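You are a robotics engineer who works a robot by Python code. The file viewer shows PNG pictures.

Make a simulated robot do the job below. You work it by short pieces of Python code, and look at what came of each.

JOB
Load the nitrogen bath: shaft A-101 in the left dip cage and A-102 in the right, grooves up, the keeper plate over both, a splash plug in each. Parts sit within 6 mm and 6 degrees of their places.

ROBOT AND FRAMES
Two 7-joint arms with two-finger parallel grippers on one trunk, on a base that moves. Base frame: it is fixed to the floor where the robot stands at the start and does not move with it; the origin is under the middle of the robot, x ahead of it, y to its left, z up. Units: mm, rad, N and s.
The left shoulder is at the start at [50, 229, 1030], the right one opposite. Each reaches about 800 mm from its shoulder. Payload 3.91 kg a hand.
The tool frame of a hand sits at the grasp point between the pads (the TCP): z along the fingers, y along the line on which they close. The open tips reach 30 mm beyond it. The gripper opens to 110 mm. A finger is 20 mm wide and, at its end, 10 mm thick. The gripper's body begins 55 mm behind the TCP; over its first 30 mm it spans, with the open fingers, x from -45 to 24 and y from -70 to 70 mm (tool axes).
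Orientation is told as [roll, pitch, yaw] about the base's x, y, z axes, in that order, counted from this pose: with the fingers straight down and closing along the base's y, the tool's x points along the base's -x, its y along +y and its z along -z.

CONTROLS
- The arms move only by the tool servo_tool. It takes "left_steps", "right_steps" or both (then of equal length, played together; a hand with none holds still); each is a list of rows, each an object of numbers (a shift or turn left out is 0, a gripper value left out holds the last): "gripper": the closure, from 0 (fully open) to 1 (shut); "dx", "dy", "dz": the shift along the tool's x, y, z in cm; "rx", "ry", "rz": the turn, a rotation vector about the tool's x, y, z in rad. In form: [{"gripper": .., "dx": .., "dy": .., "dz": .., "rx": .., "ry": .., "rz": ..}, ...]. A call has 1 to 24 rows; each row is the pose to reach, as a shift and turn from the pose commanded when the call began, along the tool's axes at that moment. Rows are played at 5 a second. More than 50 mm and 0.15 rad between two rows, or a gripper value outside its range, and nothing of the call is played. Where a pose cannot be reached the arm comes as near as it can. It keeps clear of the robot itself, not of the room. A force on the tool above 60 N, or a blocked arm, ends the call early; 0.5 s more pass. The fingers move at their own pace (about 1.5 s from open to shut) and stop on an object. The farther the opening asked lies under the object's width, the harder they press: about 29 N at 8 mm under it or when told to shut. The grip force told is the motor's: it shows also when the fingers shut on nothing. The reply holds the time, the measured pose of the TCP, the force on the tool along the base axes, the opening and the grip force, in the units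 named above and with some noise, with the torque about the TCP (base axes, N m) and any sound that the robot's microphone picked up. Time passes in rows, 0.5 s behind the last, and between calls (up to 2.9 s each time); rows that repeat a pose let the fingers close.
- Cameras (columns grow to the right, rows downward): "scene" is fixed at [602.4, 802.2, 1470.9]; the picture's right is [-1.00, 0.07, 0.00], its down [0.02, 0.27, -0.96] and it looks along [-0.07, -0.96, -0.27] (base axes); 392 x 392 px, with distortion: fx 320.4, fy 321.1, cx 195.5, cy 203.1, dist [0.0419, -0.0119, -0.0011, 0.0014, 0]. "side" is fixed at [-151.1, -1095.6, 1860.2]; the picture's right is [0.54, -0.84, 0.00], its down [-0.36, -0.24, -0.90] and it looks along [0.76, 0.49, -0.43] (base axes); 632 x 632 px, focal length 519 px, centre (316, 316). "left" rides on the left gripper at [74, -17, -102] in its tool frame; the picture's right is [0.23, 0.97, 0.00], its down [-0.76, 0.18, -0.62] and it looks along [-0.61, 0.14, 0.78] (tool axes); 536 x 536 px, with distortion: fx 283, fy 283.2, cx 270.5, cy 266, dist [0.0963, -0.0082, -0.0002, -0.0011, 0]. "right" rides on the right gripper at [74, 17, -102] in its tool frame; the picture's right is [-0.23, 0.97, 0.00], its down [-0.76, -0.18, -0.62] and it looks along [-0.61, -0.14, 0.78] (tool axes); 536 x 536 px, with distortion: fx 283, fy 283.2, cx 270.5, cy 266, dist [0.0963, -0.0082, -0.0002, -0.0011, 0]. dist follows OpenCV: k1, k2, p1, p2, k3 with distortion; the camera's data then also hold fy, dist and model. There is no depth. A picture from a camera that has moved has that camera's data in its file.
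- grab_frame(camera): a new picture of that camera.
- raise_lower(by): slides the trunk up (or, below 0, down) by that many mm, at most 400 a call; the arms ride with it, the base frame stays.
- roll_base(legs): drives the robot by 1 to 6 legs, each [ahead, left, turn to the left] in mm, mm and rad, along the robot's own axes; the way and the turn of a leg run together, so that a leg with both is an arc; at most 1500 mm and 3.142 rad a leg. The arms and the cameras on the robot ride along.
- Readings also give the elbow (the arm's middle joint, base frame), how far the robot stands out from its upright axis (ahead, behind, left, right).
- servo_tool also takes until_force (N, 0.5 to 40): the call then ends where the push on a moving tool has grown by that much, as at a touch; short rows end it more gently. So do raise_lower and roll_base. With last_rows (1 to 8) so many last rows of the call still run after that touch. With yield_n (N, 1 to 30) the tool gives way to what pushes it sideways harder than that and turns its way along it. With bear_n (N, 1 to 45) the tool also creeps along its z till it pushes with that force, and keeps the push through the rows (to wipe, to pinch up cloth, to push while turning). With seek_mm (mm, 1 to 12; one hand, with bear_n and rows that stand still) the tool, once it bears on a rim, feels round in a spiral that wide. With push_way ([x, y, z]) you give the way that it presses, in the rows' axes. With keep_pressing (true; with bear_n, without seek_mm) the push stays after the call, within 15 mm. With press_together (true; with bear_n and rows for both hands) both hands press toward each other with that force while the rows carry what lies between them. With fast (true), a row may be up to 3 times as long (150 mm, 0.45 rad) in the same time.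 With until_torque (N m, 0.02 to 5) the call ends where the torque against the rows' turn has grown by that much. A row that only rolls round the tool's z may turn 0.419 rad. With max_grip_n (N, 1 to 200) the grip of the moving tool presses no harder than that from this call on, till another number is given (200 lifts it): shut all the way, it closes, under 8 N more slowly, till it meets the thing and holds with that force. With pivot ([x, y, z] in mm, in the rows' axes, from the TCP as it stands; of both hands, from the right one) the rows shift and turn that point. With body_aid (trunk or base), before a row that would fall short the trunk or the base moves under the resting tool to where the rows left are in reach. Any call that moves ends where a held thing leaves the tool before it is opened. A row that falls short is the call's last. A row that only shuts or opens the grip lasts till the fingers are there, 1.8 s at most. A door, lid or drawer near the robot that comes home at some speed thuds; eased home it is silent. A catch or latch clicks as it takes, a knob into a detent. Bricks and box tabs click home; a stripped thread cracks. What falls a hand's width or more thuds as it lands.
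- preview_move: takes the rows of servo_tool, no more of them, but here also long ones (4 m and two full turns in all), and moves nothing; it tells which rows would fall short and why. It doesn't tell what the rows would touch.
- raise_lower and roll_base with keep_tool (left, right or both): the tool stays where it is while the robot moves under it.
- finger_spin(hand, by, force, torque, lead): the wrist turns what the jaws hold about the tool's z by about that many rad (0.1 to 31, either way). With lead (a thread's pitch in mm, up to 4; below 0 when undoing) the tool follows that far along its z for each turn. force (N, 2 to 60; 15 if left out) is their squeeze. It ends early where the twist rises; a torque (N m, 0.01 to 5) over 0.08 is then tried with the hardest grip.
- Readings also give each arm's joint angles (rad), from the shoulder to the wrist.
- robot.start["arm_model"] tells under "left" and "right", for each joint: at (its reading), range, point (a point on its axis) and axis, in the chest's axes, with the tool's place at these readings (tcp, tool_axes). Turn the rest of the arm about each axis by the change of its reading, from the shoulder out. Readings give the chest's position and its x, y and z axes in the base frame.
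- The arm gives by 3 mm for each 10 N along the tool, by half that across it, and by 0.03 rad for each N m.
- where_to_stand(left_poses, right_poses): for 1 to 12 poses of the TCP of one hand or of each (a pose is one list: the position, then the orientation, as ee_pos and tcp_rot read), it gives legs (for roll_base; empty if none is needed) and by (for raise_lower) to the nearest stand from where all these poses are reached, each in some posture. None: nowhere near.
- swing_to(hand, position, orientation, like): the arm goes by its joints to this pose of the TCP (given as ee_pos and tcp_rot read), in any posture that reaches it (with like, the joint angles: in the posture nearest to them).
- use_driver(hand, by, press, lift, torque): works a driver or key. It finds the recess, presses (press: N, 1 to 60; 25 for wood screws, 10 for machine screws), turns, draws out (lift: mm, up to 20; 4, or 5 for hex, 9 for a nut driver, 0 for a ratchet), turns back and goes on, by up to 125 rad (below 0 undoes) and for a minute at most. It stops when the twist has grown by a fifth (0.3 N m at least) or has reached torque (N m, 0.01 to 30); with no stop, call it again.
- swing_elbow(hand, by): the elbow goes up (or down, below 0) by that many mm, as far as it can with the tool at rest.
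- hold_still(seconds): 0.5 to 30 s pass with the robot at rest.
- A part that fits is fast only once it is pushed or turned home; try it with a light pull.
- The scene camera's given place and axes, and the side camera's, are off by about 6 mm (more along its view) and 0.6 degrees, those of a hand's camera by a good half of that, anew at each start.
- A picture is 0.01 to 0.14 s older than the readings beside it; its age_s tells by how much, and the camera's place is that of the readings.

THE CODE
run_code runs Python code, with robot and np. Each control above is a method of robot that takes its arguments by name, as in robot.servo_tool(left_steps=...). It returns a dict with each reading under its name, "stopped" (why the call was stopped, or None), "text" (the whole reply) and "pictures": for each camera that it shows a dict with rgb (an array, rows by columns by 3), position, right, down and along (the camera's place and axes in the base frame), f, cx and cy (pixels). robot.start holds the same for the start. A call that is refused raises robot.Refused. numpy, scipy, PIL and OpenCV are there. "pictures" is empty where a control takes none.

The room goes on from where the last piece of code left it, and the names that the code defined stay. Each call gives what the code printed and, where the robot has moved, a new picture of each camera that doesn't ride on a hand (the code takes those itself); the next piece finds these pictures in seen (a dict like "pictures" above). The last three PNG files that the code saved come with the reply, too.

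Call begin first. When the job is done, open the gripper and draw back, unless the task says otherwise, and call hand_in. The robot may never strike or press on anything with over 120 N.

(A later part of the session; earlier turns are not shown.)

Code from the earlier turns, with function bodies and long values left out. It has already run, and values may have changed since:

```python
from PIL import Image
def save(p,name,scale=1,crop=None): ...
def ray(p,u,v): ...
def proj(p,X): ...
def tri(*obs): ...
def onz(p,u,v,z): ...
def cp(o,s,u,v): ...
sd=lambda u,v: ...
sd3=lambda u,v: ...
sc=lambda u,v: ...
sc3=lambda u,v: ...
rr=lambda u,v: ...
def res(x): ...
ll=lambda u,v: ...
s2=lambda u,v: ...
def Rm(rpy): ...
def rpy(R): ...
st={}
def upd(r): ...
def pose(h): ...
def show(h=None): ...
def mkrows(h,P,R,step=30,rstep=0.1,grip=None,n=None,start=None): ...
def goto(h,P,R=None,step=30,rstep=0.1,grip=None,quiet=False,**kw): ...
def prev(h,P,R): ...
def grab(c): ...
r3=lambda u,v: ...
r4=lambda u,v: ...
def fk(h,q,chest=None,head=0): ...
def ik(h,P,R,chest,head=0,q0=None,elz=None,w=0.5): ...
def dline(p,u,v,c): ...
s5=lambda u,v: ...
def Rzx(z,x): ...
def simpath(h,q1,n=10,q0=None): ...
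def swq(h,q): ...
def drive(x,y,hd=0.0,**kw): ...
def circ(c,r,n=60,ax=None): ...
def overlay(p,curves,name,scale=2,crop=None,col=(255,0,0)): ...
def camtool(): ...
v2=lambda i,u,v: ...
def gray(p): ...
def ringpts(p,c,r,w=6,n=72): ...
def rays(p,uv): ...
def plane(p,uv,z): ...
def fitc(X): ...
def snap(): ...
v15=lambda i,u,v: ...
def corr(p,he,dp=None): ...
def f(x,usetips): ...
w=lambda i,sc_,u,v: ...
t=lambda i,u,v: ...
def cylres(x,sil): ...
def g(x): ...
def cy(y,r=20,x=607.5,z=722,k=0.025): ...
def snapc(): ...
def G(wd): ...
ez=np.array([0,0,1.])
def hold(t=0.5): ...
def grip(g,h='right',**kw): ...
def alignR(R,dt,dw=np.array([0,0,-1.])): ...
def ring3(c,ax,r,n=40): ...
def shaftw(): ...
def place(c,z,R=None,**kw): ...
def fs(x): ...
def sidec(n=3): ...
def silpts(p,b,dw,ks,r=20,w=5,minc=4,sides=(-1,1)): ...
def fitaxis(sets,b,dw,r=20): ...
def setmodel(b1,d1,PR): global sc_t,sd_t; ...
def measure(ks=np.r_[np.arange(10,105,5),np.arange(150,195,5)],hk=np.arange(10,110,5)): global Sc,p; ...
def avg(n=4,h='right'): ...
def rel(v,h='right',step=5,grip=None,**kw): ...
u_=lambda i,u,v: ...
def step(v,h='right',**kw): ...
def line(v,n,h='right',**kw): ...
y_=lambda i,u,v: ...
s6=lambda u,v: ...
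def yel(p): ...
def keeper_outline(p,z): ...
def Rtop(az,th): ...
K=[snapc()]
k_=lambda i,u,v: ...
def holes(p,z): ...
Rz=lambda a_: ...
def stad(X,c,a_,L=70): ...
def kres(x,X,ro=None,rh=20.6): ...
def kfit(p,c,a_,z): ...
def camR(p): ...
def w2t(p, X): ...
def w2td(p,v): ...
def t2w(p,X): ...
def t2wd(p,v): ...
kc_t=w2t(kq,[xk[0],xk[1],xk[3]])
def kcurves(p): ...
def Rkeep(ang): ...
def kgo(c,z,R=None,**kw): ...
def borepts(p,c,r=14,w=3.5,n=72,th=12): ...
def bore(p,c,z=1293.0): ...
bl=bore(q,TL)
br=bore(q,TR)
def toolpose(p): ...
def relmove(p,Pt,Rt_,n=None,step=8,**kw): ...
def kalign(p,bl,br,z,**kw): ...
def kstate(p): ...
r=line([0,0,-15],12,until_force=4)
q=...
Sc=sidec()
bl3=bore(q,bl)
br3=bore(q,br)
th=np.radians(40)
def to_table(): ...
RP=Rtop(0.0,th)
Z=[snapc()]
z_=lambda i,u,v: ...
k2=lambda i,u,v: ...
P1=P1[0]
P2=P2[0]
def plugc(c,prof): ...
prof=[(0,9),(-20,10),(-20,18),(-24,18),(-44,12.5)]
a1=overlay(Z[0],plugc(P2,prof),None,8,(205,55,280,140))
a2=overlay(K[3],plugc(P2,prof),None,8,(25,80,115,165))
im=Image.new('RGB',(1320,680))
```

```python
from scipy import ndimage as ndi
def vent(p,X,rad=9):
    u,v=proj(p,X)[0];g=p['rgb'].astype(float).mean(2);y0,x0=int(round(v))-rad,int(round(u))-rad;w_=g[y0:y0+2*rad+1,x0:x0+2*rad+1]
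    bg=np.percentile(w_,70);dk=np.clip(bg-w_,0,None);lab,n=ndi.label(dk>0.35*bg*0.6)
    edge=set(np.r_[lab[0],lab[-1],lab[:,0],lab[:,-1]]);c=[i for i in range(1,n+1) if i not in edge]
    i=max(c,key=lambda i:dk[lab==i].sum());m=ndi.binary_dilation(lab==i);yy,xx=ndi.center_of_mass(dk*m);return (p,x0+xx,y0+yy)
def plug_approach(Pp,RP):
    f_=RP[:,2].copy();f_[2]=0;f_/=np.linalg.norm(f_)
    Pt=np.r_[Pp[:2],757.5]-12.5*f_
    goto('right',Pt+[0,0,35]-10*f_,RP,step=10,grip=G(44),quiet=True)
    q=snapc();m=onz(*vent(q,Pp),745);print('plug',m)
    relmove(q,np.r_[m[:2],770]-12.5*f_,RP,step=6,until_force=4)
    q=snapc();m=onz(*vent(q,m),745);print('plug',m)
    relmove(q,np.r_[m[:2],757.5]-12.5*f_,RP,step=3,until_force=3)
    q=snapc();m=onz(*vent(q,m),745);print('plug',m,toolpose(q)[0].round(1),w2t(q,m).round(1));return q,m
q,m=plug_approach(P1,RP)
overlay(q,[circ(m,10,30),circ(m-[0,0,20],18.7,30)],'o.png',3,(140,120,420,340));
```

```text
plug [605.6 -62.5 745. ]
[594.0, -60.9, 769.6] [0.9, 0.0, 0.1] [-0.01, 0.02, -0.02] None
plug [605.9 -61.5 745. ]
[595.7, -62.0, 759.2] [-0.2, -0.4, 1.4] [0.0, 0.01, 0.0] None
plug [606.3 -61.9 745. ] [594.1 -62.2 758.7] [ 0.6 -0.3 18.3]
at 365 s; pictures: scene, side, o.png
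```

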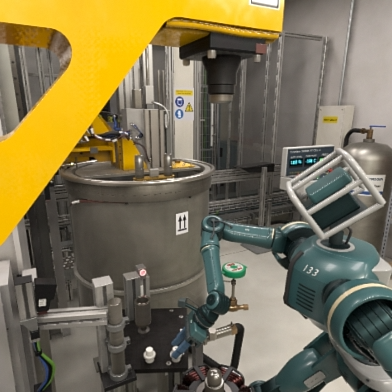

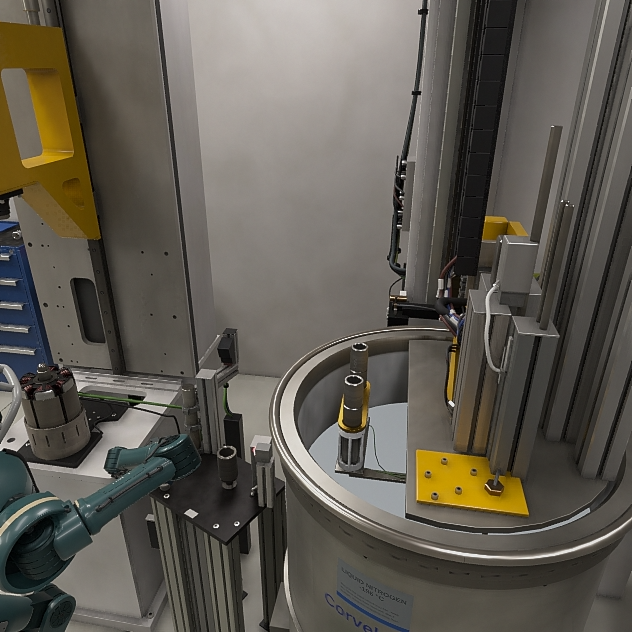

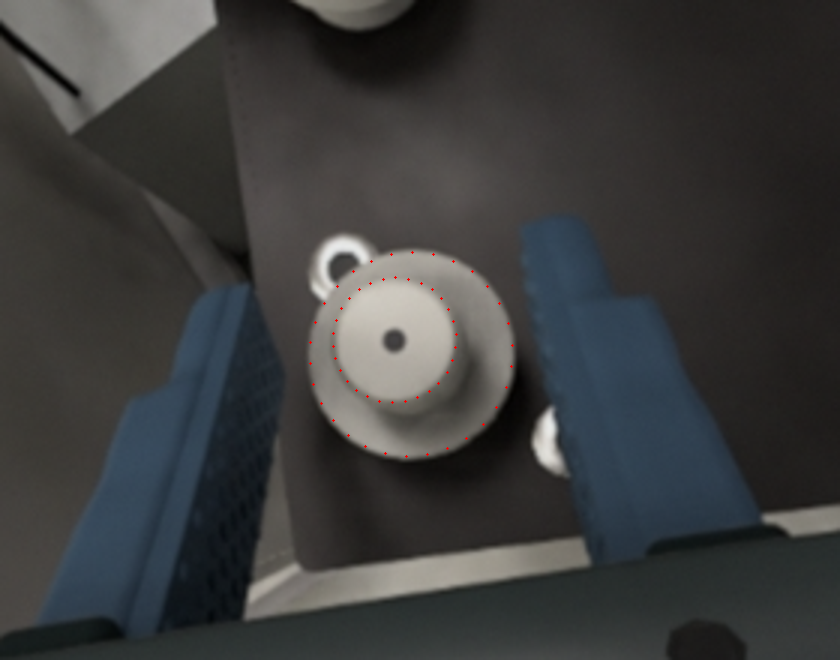

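```python
def plug_grip(m):
    global pc_t,pn_t,puv
    upd(robot.servo_tool(right_steps=[{'gripper':G(34)},{'gripper':G(26)},{'gripper':G(22)},{'gripper':G(20)},{'gripper':1.0},{'gripper':1.0}]));hold(1);show('right')
    q=snapc();vv=vent(q,m);m=onz(*vv,745);pc_t=w2t(q,m);pn_t=w2td(q,ez);puv=vv[1:];print(m,pc_t,pn_t,puv)
    line([0,0,12],6);line([0,0,40],4)
    q=snapc();print(vent(q,t2w(q,pc_t))[1:],st['right_mean force'])
    return q
def pcurves(q):
    c=t2w(q,pc_t);n=t2wd(q,pn_t);return [ring3(c,n,10,30),ring3(c-20*n,n,18.7,30)]
line([0,0,-1],1)
q=plug_grip(m);overlay(q,pcurves(q),'o.png',3,(140,120,420,340));
```

```text
[596.0, -61.8, 755.7] [0.001, 0.698, -3.141] [-0.7, 0.4, 0.1] [-0.02, 0.01, 0.02] 43.5 None
right pos [595.9, -61.7, 755.6] rot [0.0, 0.698, 3.139] F [0.0, -1.0, 0.8] T [0.01, -0.04, -0.01] w 20.4 gf 28.2 
   q [1.74, 0.272, -2.119, 1.92, -2.342, 1.201, 1.953] elbow [462.4, -320.9, 1055.0]
   stopped None base [111.4, -25.3, -0.004] chest [112.8, -24.4, 1011.1] t 368.5
[605.7 -61.1 745. ] [ 1.21301939 -0.15535201 16.06082903] [ 0.64215022 -0.00248504 -0.7665748 ] (np.float64(270.95419358966154), np.float64(234.48691702386284))
[596.0, -62.7, 769.6] [0.001, 0.696, 3.139] [-0.2, 0.2, -0.8] [0.01, -0.03, -0.02] 20.8 None
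[595.7, -62.3, 808.3] [-0.001, 0.696, 3.139] [0.0, 0.4, -1.1] [0.0, 0.02, 0.0] 20.8 None
(np.float64(271.1620550511601), np.float64(234.44920017293558)) [-0.62, -0.11, -0.54]
at 372 s; pictures: scene, side, o.png
```

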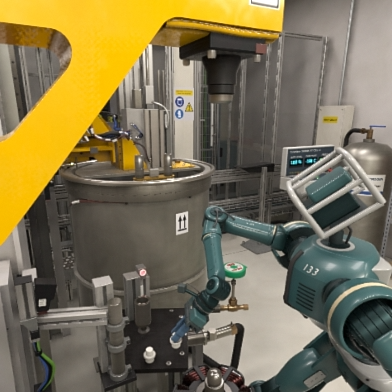

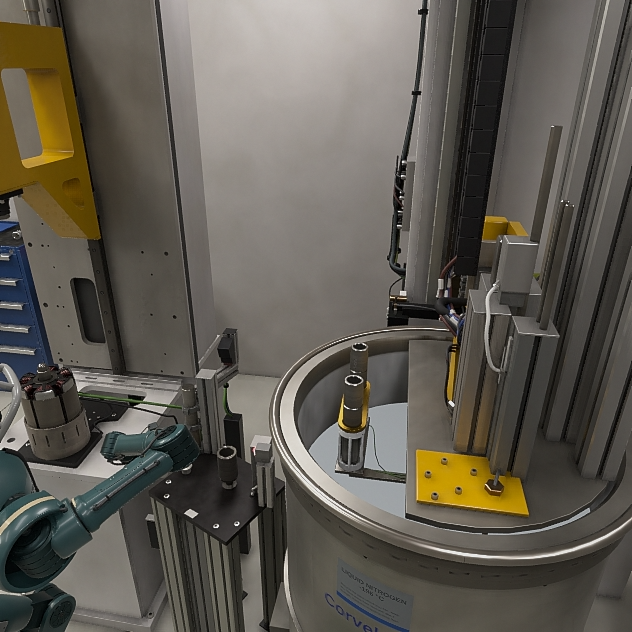

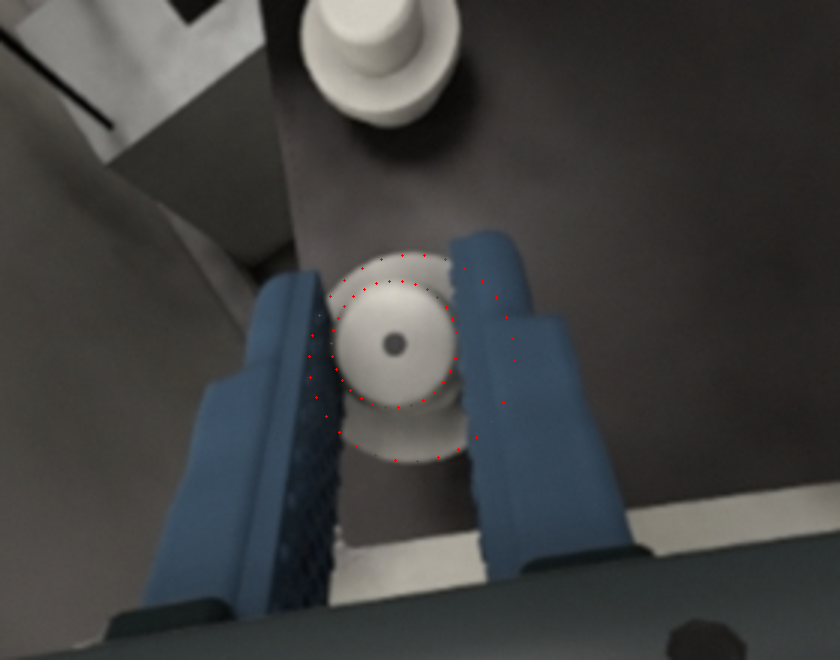

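```python
def to_bath():
    goto('right',[570,-150,900],RP,step=20,quiet=True)
    goto('right',[580,-260,1060],Rtop(-0.5,th),step=25,quiet=True)
    upd(robot.raise_lower(by=float(1277-st['chest position'][2])))
    goto('right',[580,-360,1420],Rtop(-0.6,th),step=25,quiet=True)
    assert st['right_ee_pos'][2]>1410 and st['right_grip_width']>15
    drive(200,-170)
to_bath()
RPb=alignR(Rtop(-0.6,th),pn_t,ez);fw=np.array([np.cos(-.6),np.sin(-.6),0])
def pgo(c,z,**kw): return goto('right',np.r_[c[:2],z]-RPb@pc_t,RPb,**kw)
pgo(bl3-42*fw,1375,step=15,quiet=True);pgo(bl3-42*fw,1348,step=8,until_force=4)
q=snapc();bb=bore(q,bl3);print(vent(q,t2w(q,pc_t))[1:],t2w(q,pc_t).round(2))
overlay(q,pcurves(q)+[circ(bb,14.2,30)],'o.png',3,(140,60,420,340));
```

```text
right pos [675.0, -500.0, 1422.0] rot [-0.001, 0.702, 2.543] F [-0.3, -0.3, -0.5] T [0.01, -0.02, -0.01] w 20.8 gf 28.9 
   q [2.573, 0.888, -1.925, 1.702, -1.607, 1.756, 1.232] elbow [375.8, -622.1, 1451.3]
   stopped None base [208.3, -162.8, 0.009] chest [203.4, -168.0, 1275.9] t 384.7
right pos [710.4, -592.1, 1358.8] rot [-0.003, 0.69, 2.54] F [0.2, -0.6, -0.8] T [-0.01, 0.04, 0.01] w 20.8 gf 29.0 
   q [2.47, 1.077, -2.005, 1.655, -1.759, 1.587, 1.052] elbow [362.1, -661.9, 1402.3]
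   stopped None base [208.5, -163.1, 0.009] chest [204.2, -167.3, 1278.1] t 388.8
bore [ 757.41 -622.72   14.17] 0.18 72
Traceback (most recent call last):
  File "code76", line 13, in <module>
    q=snapc();bb=bore(q,bl3);print(vent(q,t2w(q,pc_t))[1:],t2w(q,pc_t).round(2))
                                   ~~~~^^^^^^^^^^^^^^^
  File "code74", line 7, in vent
    i=max(c,key=lambda i:dk[lab==i].sum());m=ndi.binary_dilation(lab==i);yy,xx=ndi.center_of_mass(dk*m);return (p,x0+xx,y0+yy)
ValueError: max() iterable argument is empty
at 389 s; pictures: scene, side
```

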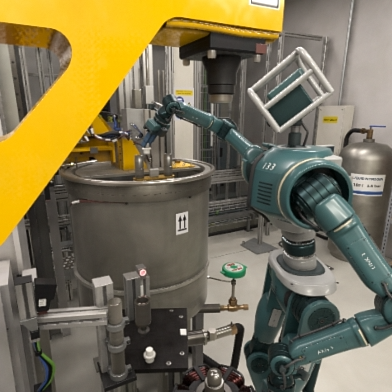

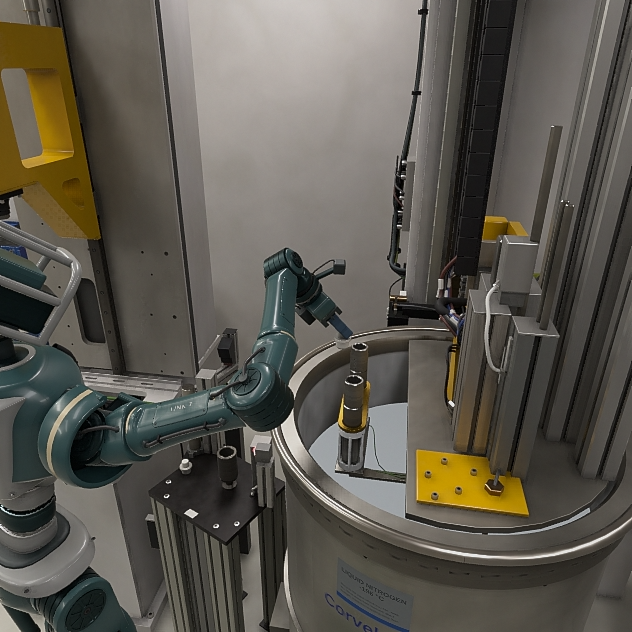

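```python
print(t2w(q,pc_t).round(2))
overlay(q,pcurves(q)+[circ(bb,14.2,30)],'o.png',3,(140,60,420,340));
Sc=sidec();overlay(Sc,pcurves(q)+[ring3(t2w(q,pc_t-44*pn_t),ez,13,20),circ(bb,14.2,30)],'o2.png',12,(320,310,385,370));
```

```text
[ 720.24 -599.54 1348.91]
at 389 s; pictures: o.png, o2.png
```

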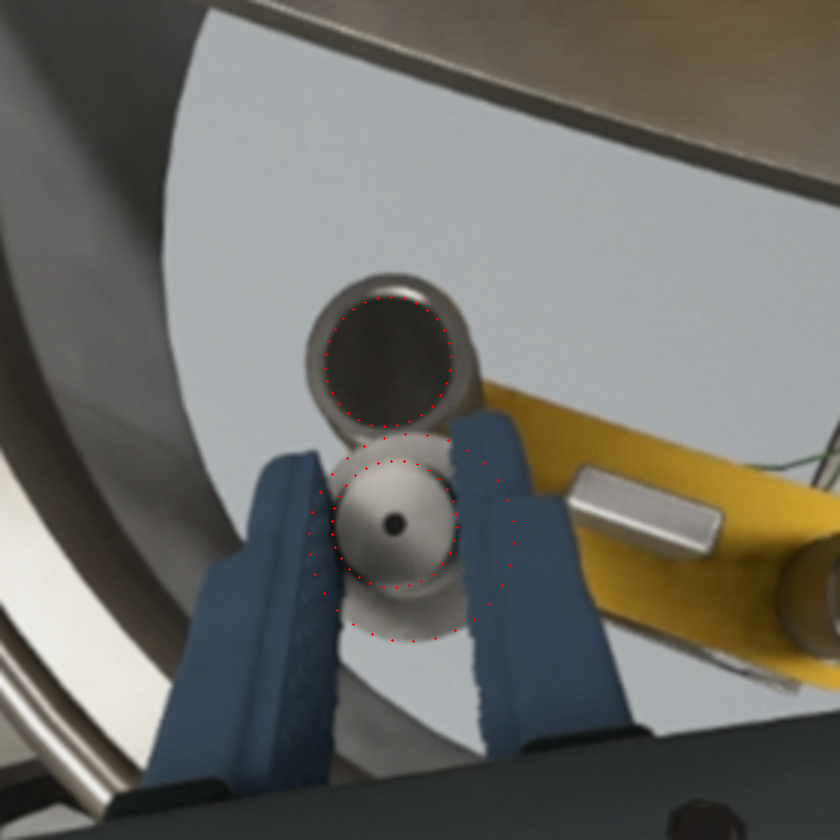

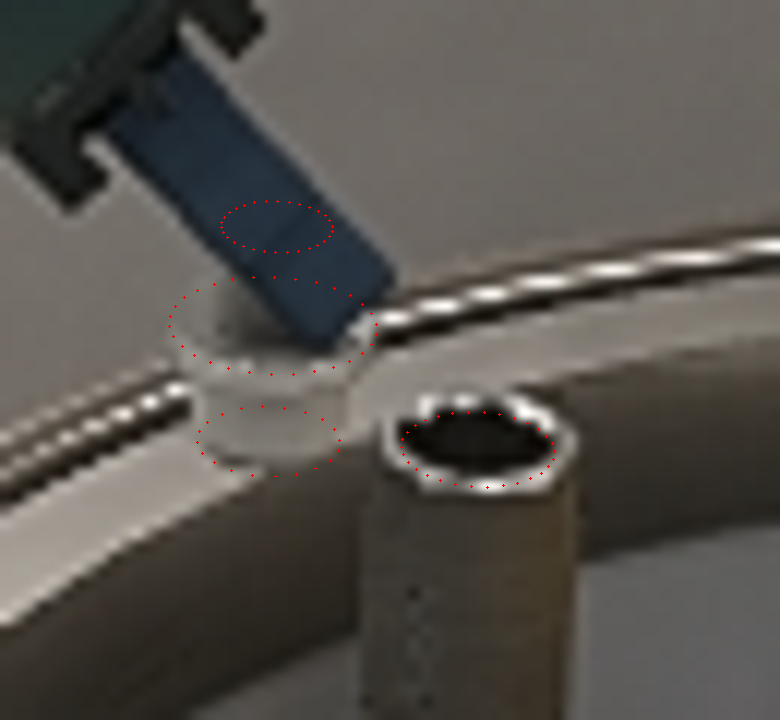

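```python
def plug_over(q,bb):
    relmove(q,np.r_[bb[:2],1343]-RPb@pc_t,RPb,step=5,until_force=3)
    q=snapc();print('stem end',t2w(q,pc_t-44*pn_t).round(2),'n',t2wd(q,pn_t).round(3),'bore',bb.round(2))
    overlay(q,pcurves(q)+[circ(bb,18.5,30)],'o.png',3,(140,120,420,340));
    Sc=sidec();u,v=proj(Sc,bb)[0].astype(int);save(Sc,'o2.png',14,(u-25,v-35,u+25,v+15));return q
q=plug_over(q,bb)
```

```text
[749.6, -614.7, 1354.6] [-1.5, 0.2, 0.6] [0.0, 0.0, -0.02] None
stem end [ 757.89 -623.09 1300.53] n [-0.001  0.004  1.   ] bore [ 757.41 -622.72 1293.  ]
at 392 s; pictures: scene, side, o.png, o2.png
```

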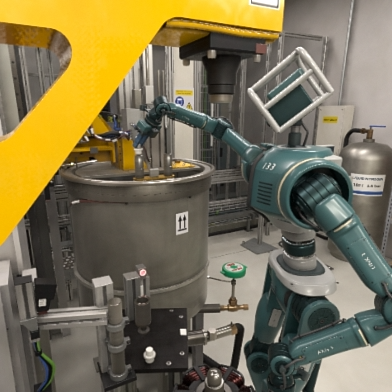

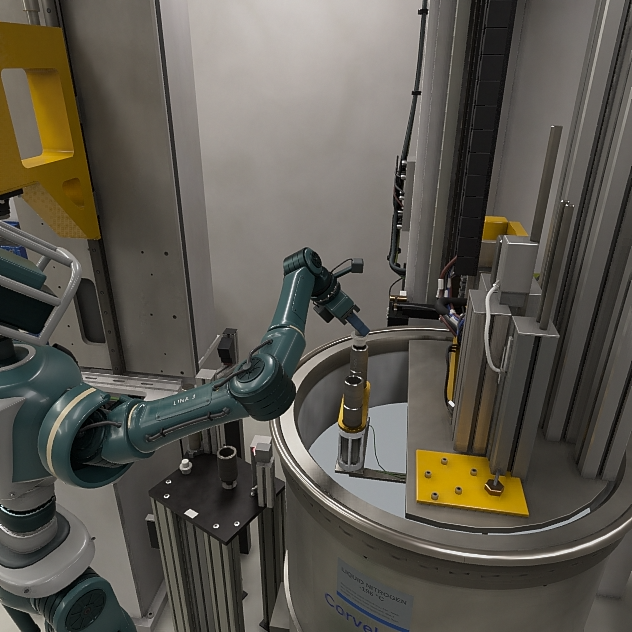

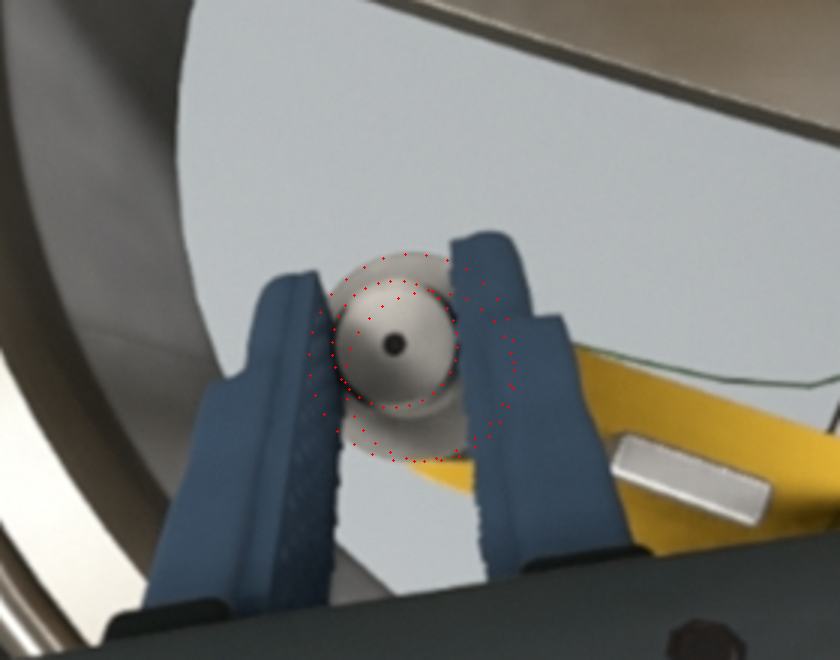

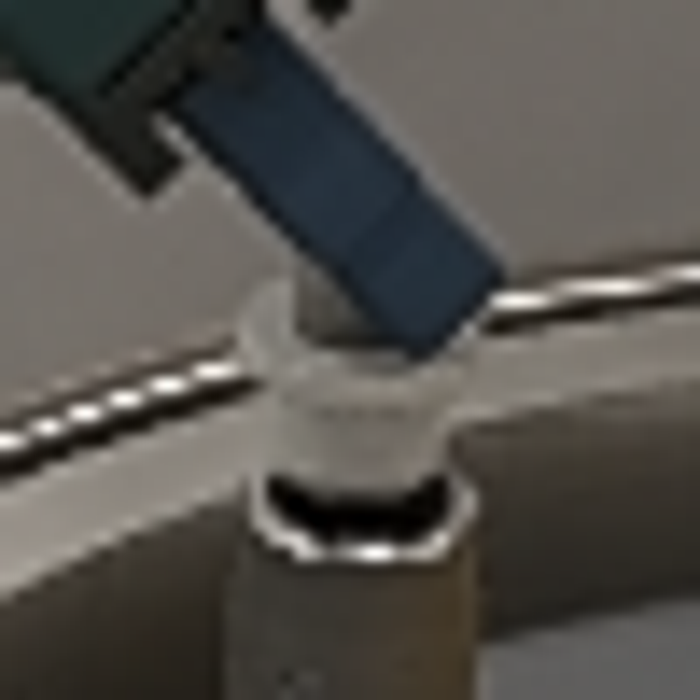

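```python
def plug_down(bb,dxy=(0,0)):
    r=line([dxy[0],dxy[1],-29],20,until_force=4)
    q=snapc();print('stem end',t2w(q,pc_t-44*pn_t).round(2),'top',t2w(q,pc_t).round(2),st['right_mean force'])
    overlay(q,pcurves(q),'o.png',3,(140,120,420,340));
    Sc=sidec();u,v=proj(Sc,bb)[0].astype(int);save(Sc,'o2.png',14,(u-25,v-35,u+25,v+15));return q
q=plug_down(bb,(-0.4,0.3))
```

```text
[749.4, -614.7, 1331.0] [0.0, 0.703, 2.534] [0.4, -0.4, 0.4] [0.01, 0.0, -0.04] 20.8 stopped in row 19 (right hand): the force on the tool changed by as much as was asked; the commanded pose now lies on the row's line, as far along as the tool got
stem end [ 757.8  -622.54 1276.66] top [ 757.69 -622.32 1320.66] [-0.01, -0.11, -0.26]
at 397 s; pictures: scene, side, o.png, o2.png
```

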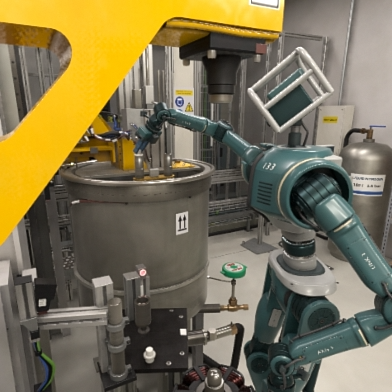

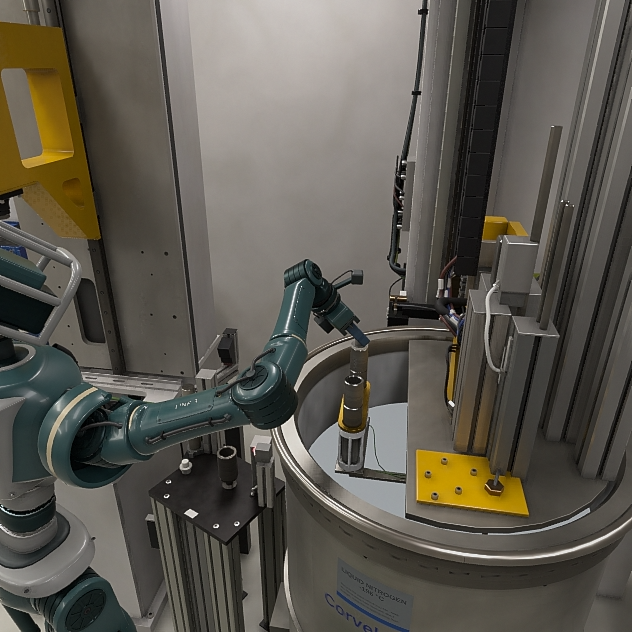

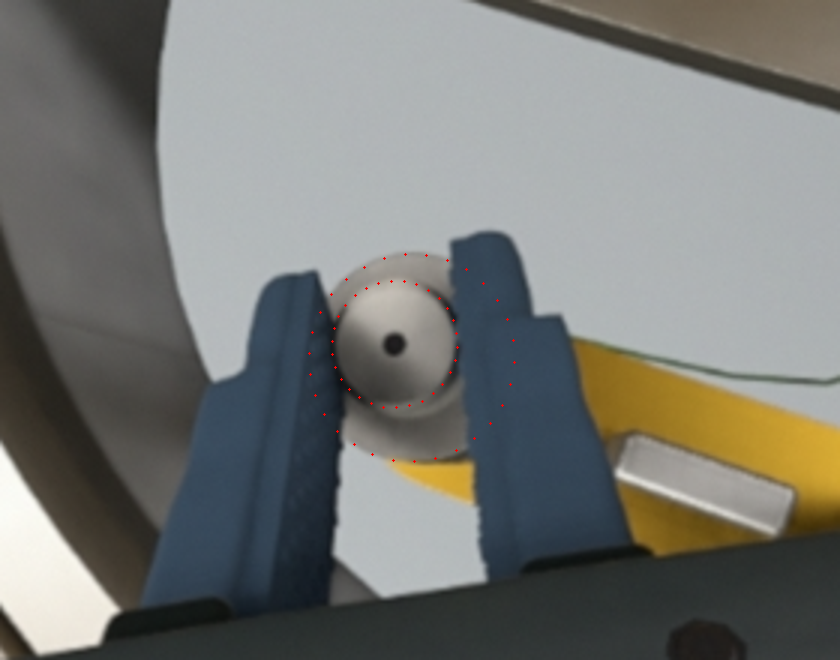

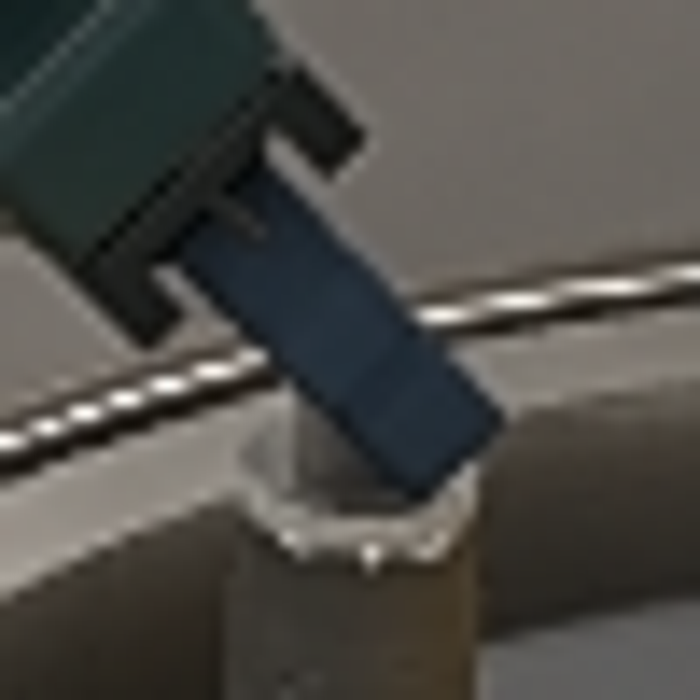

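```python
def plug_release():
    line([0,0,-3.5],3);hold();print(st['right_mean force'])
    line([0,0,3],2)
    upd(robot.servo_tool(right_steps=[{'gripper':G(w_)} for w_ in (19,24,30,38,44,44)]));hold()
    P,R=pose('right');line([0,0,12],3,until_force=4);line(-40*R[:,2],5)
    q=snapc();save(q,'o.png',2,(0,0,536,360));return q
q=plug_release()
br4=bore(q,br3)
Sc=sidec();save(Sc,'o2.png',8,(320,310,390,410))
```

```text
[748.2, -613.8, 1331.1] [0.001, 0.706, 2.537] [1.0, -2.1, 8.0] [-0.07, 0.04, -0.02] 20.8 None
[0.0, -1.33, 6.91]
[748.4, -613.9, 1331.1] [0.004, 0.704, 2.536] [0.1, -1.5, 1.4] [-0.04, 0.0, 0.0] 20.8 None
[750.1, -614.7, 1344.0] [-0.001, 0.698, 2.533] [-0.7, -0.1, 0.5] [0.01, -0.02, 0.0] 44.3 None
[729.1, -600.2, 1374.5] [-0.001, 0.698, 2.533] [0.1, 0.6, 0.2] [0.01, -0.01, -0.02] 44.3 None
bore [ 629.89 -679.02   14.03] 0.21 41
at 404 s; pictures: scene, side, o.png, o2.png
```

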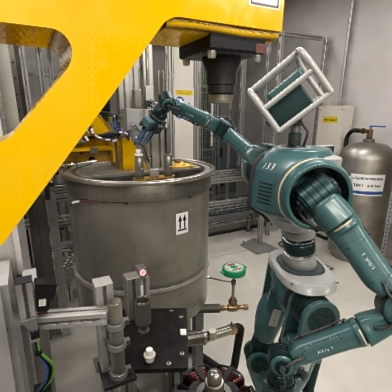

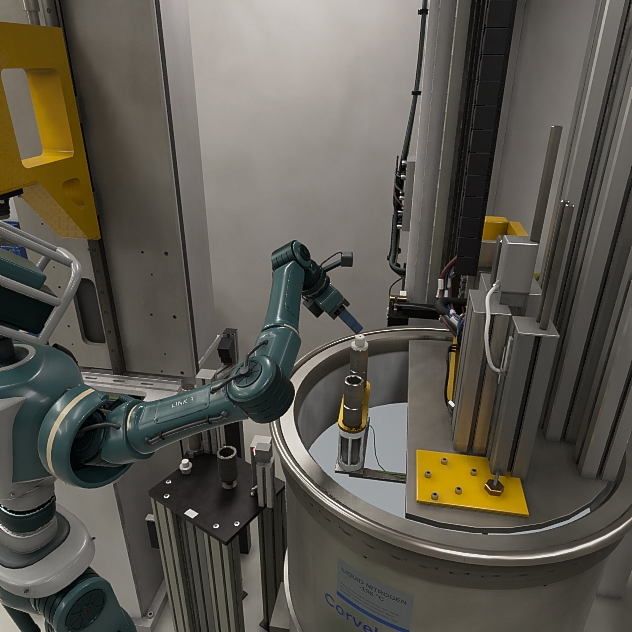

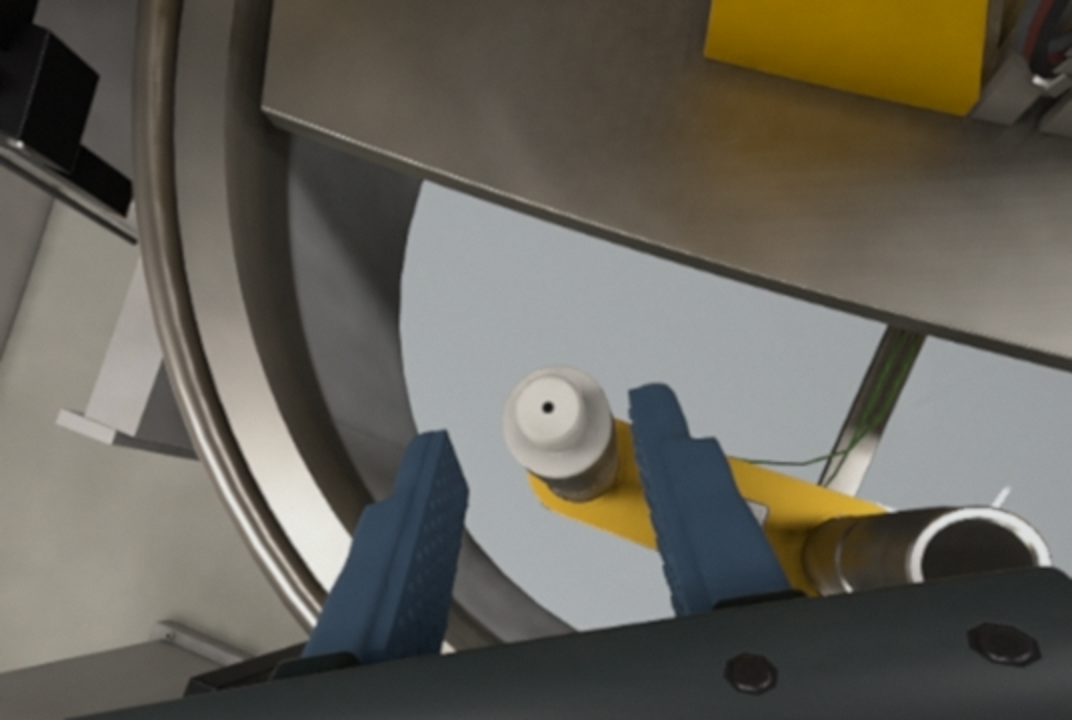

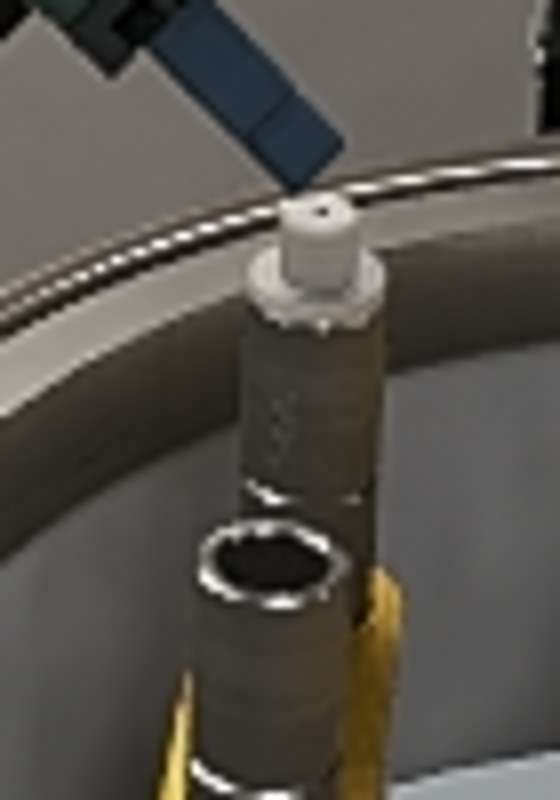

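```python
to_table()
goto('right',[620,-80,830],RP,grip=G(44),quiet=True)
q,m=plug_approach(P2,RP)
overlay(q,[circ(m,10,30),circ(m-[0,0,20],18.7,30)],'o.png',2,(0,0,536,360));
```

```text
right pos [551.6, -370.6, 1388.5] rot [0.002, 0.704, 2.442] F [-0.3, -0.1, 0.0] T [0.04, 0.01, 0.0] w 44.3 gf 0.1 
   q [2.541, 0.979, -1.908, 1.862, -1.656, 1.826, 1.384] elbow [270.1, -502.3, 1430.8]
   stopped None base [108.1, -25.7, 0.002] chest [106.5, -25.2, 1277.7] t 408.0
plug [690.9 -63.6 745. ]
[680.9, -63.6, 767.6] [0.4, 0.0, 0.3] [0.02, 0.02, -0.03] None
plug [691.2 -64.4 745. ]
[679.5, -63.0, 758.3] [-0.1, -0.6, 0.0] [0.0, 0.01, 0.01] None
plug [689.6 -64.4 745. ] [677.4 -63.9 757.6] [ 1.2  0.4 17.5]
at 422 s; pictures: scene, side, o.png
```

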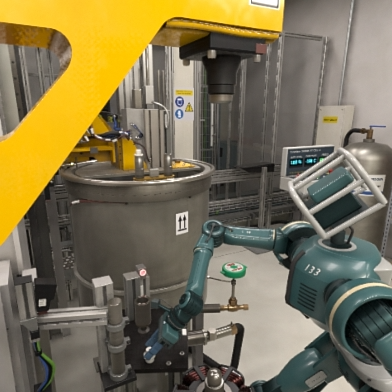

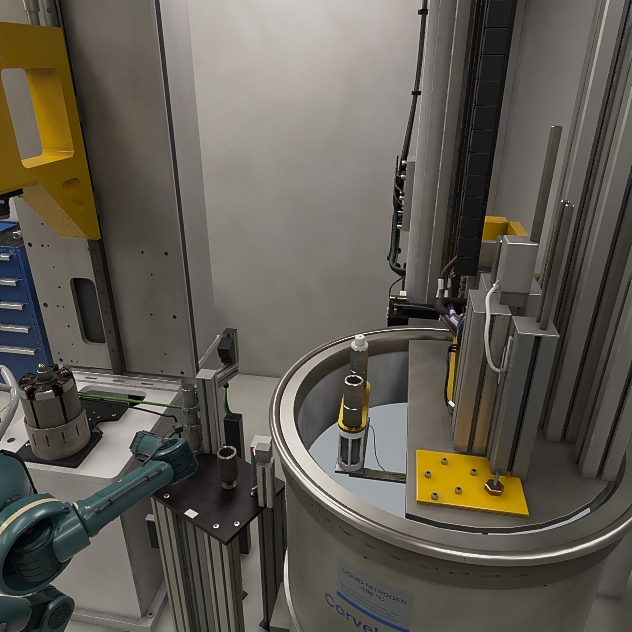

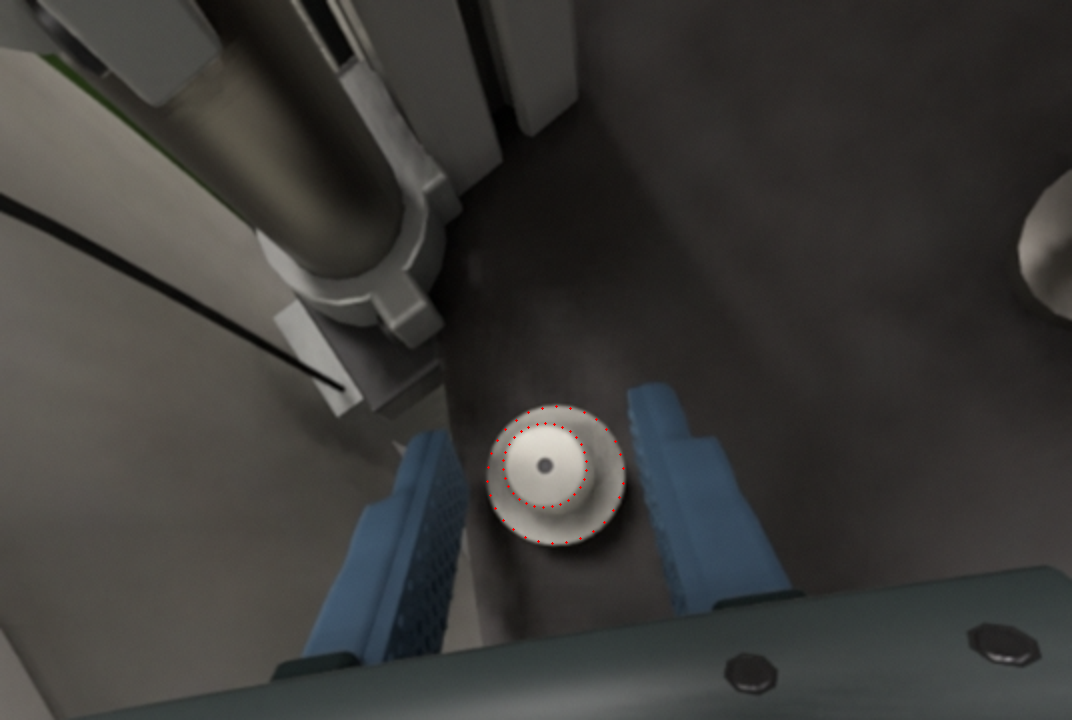

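```python
line([0,0,-0.7],1)
q=plug_grip(m);overlay(q,pcurves(q),'o.png',3,(140,120,420,340));
```

```text
[678.7, -64.1, 756.2] [0.007, 0.7, -3.14] [-0.3, 0.9, 0.7] [0.0, 0.02, -0.03] 44.3 None
right pos [678.9, -64.0, 756.2] rot [0.005, 0.692, -3.141] F [-0.2, 0.6, 0.0] T [0.03, 0.0, 0.03] w 20.9 gf 28.7 
   q [1.679, 0.25, -2.063, 1.576, -2.244, 1.038, 1.665] elbow [459.6, -313.5, 1033.4]
   stopped None base [107.9, -25.4, 0.002] chest [106.0, -24.3, 1012.1] t 425.4
[690.9 -64.4 745. ] [ 2.05143729 -0.04165007 16.19579725] [ 0.63734081  0.00386287 -0.77057236] (np.float64(270.84759074506474), np.float64(232.75780089153045))
[679.3, -63.7, 769.3] [0.005, 0.692, -3.141] [0.1, -0.4, -0.4] [0.02, -0.01, 0.03] 20.9 None
[680.6, -65.7, 809.4] [0.005, 0.692, -3.141] [0.2, -0.3, -0.5] [0.02, 0.01, -0.03] 20.9 None
(np.float64(270.88993589248474), np.float64(232.81702324862903)) [-0.4, 0.06, -0.22]
at 429 s; pictures: scene, side, o.png
```

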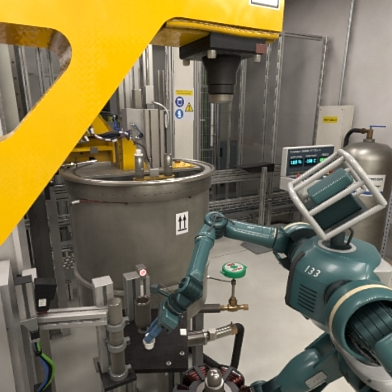

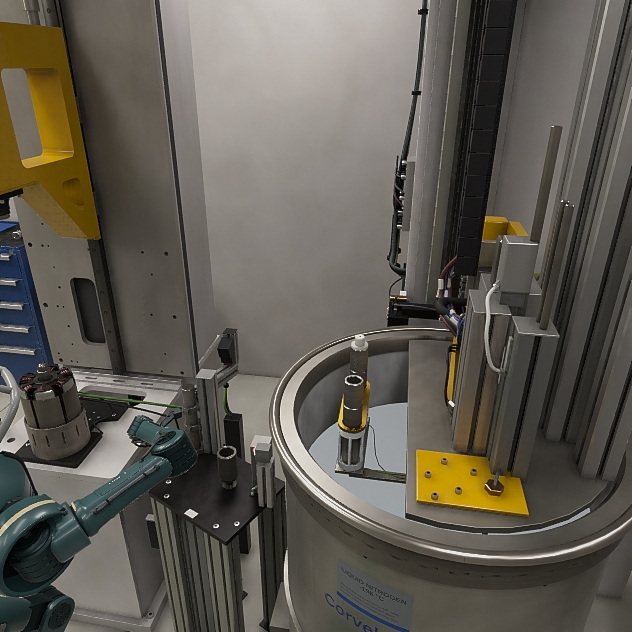

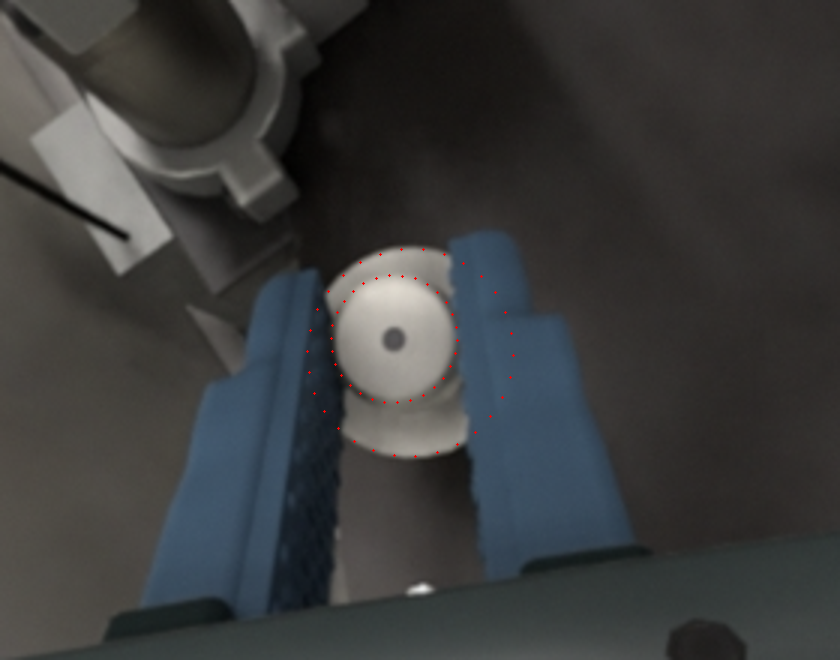

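```python
to_bath()
RPb=alignR(Rtop(-0.6,th),pn_t,ez)
pgo(br3-42*fw,1385,step=15,quiet=True);pgo(br3-42*fw,1348,step=8,until_force=4)
q=snapc();bb=bore(q,br3);print(t2w(q,pc_t).round(2))
overlay(q,pcurves(q)+[circ(bb,14.2,30)],'o.png',3,(140,60,420,340));
```

```text
right pos [674.8, -503.0, 1423.2] rot [-0.006, 0.698, 2.542] F [0.4, -0.6, -1.4] T [0.0, 0.03, 0.0] w 20.9 gf 29.4 
   q [2.532, 0.888, -1.883, 1.688, -1.623, 1.763, 1.222] elbow [376.8, -629.3, 1447.0]
   stopped None base [201.6, -171.9, -0.002] chest [200.4, -169.5, 1277.8] t 441.1
right pos [584.5, -648.9, 1360.1] rot [0.005, 0.689, 2.546] F [-0.1, -1.2, 0.4] T [-0.01, 0.0, 0.0] w 20.9 gf 28.8 
   q [2.601, 1.456, -1.845, 1.951, -1.803, 1.864, 0.906] elbow [281.3, -704.8, 1324.2]
   stopped None base [201.8, -172.2, -0.002] chest [200.4, -169.6, 1277.8] t 446.7
bore [ 630.76 -679.07   14.22] 0.2 72
[ 593.85 -656.05 1349.74]
at 447 s; pictures: scene, side, o.png
```

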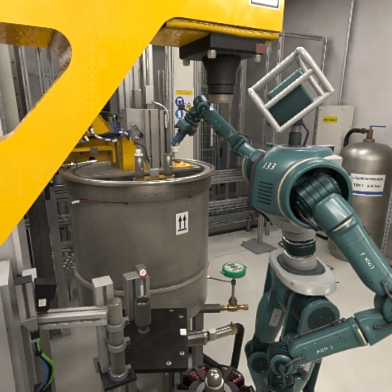

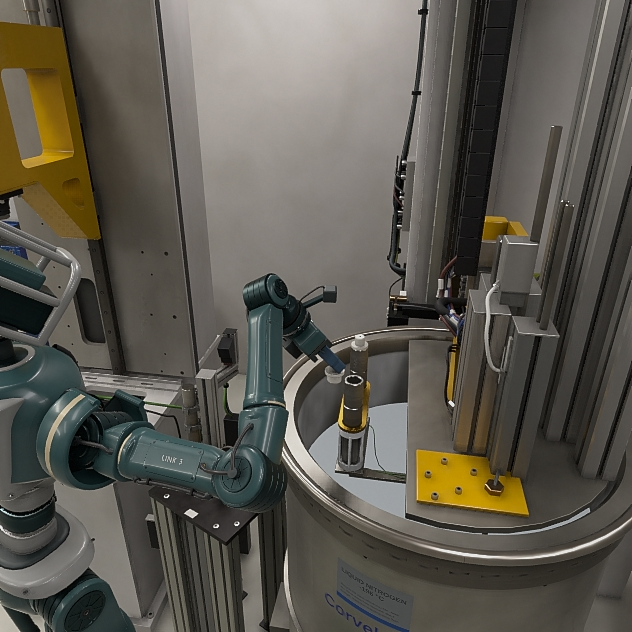

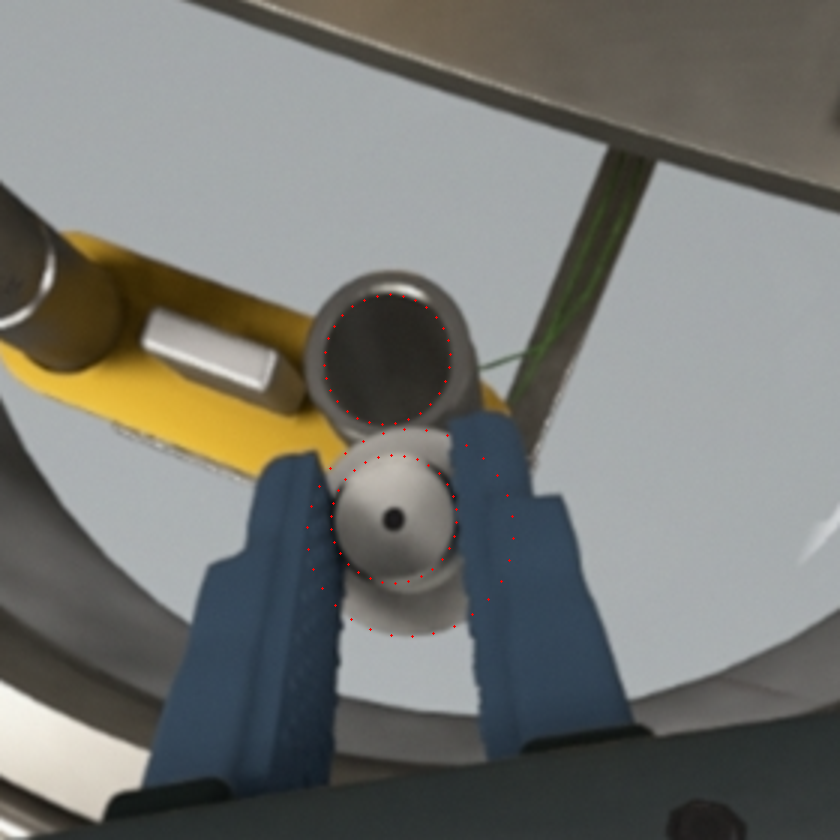

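```python
q=plug_over(q,bb)
```

```text
[622.2, -672.0, 1354.3] [0.0, -0.7, -0.3] [0.01, 0.05, 0.01] None
stem end [ 631.84 -678.32 1297.82] n [ 0.004 -0.005  1.   ] bore [ 630.76 -679.07 1293.  ]
at 450 s; pictures: scene, side, o.png, o2.png
```

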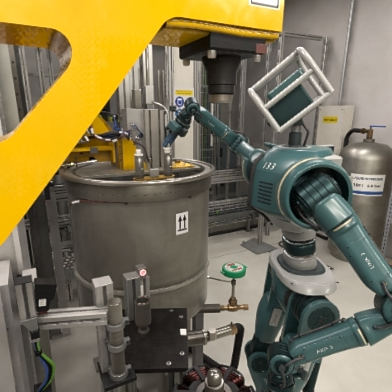

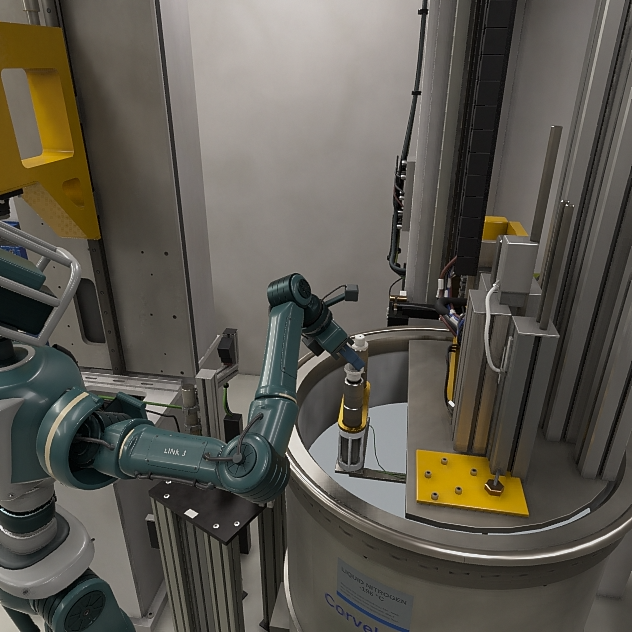

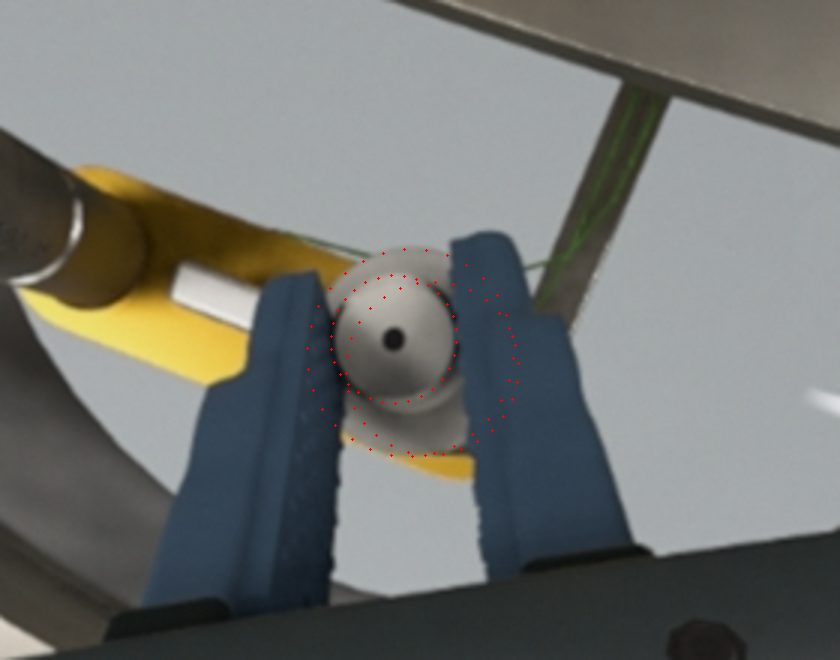

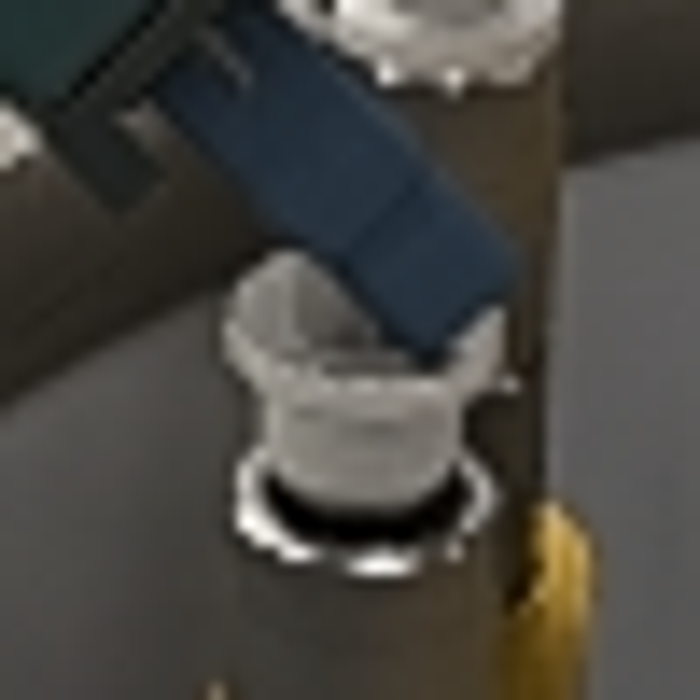

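```python
line([-0.6,-0.4,0],1);q=plug_down(bb)
```

```text
[622.0, -672.3, 1353.0] [0.003, 0.689, 2.546] [-0.4, 0.3, 0.1] [0.01, 0.02, 0.01] 20.9 None
[622.7, -672.1, 1332.6] [0.001, 0.694, 2.545] [0.5, -0.8, 0.2] [-0.03, 0.0, -0.03] 20.9 stopped in row 18 (right hand): the force on the tool changed by as much as was asked; the commanded pose now lies on the row's line, as far along as the tool got
stem end [ 630.5  -678.37 1277.06] top [ 630.41 -678.49 1321.06] [-0.33, -0.62, 0.66]
at 455 s; pictures: scene, side, o.png, o2.png
```

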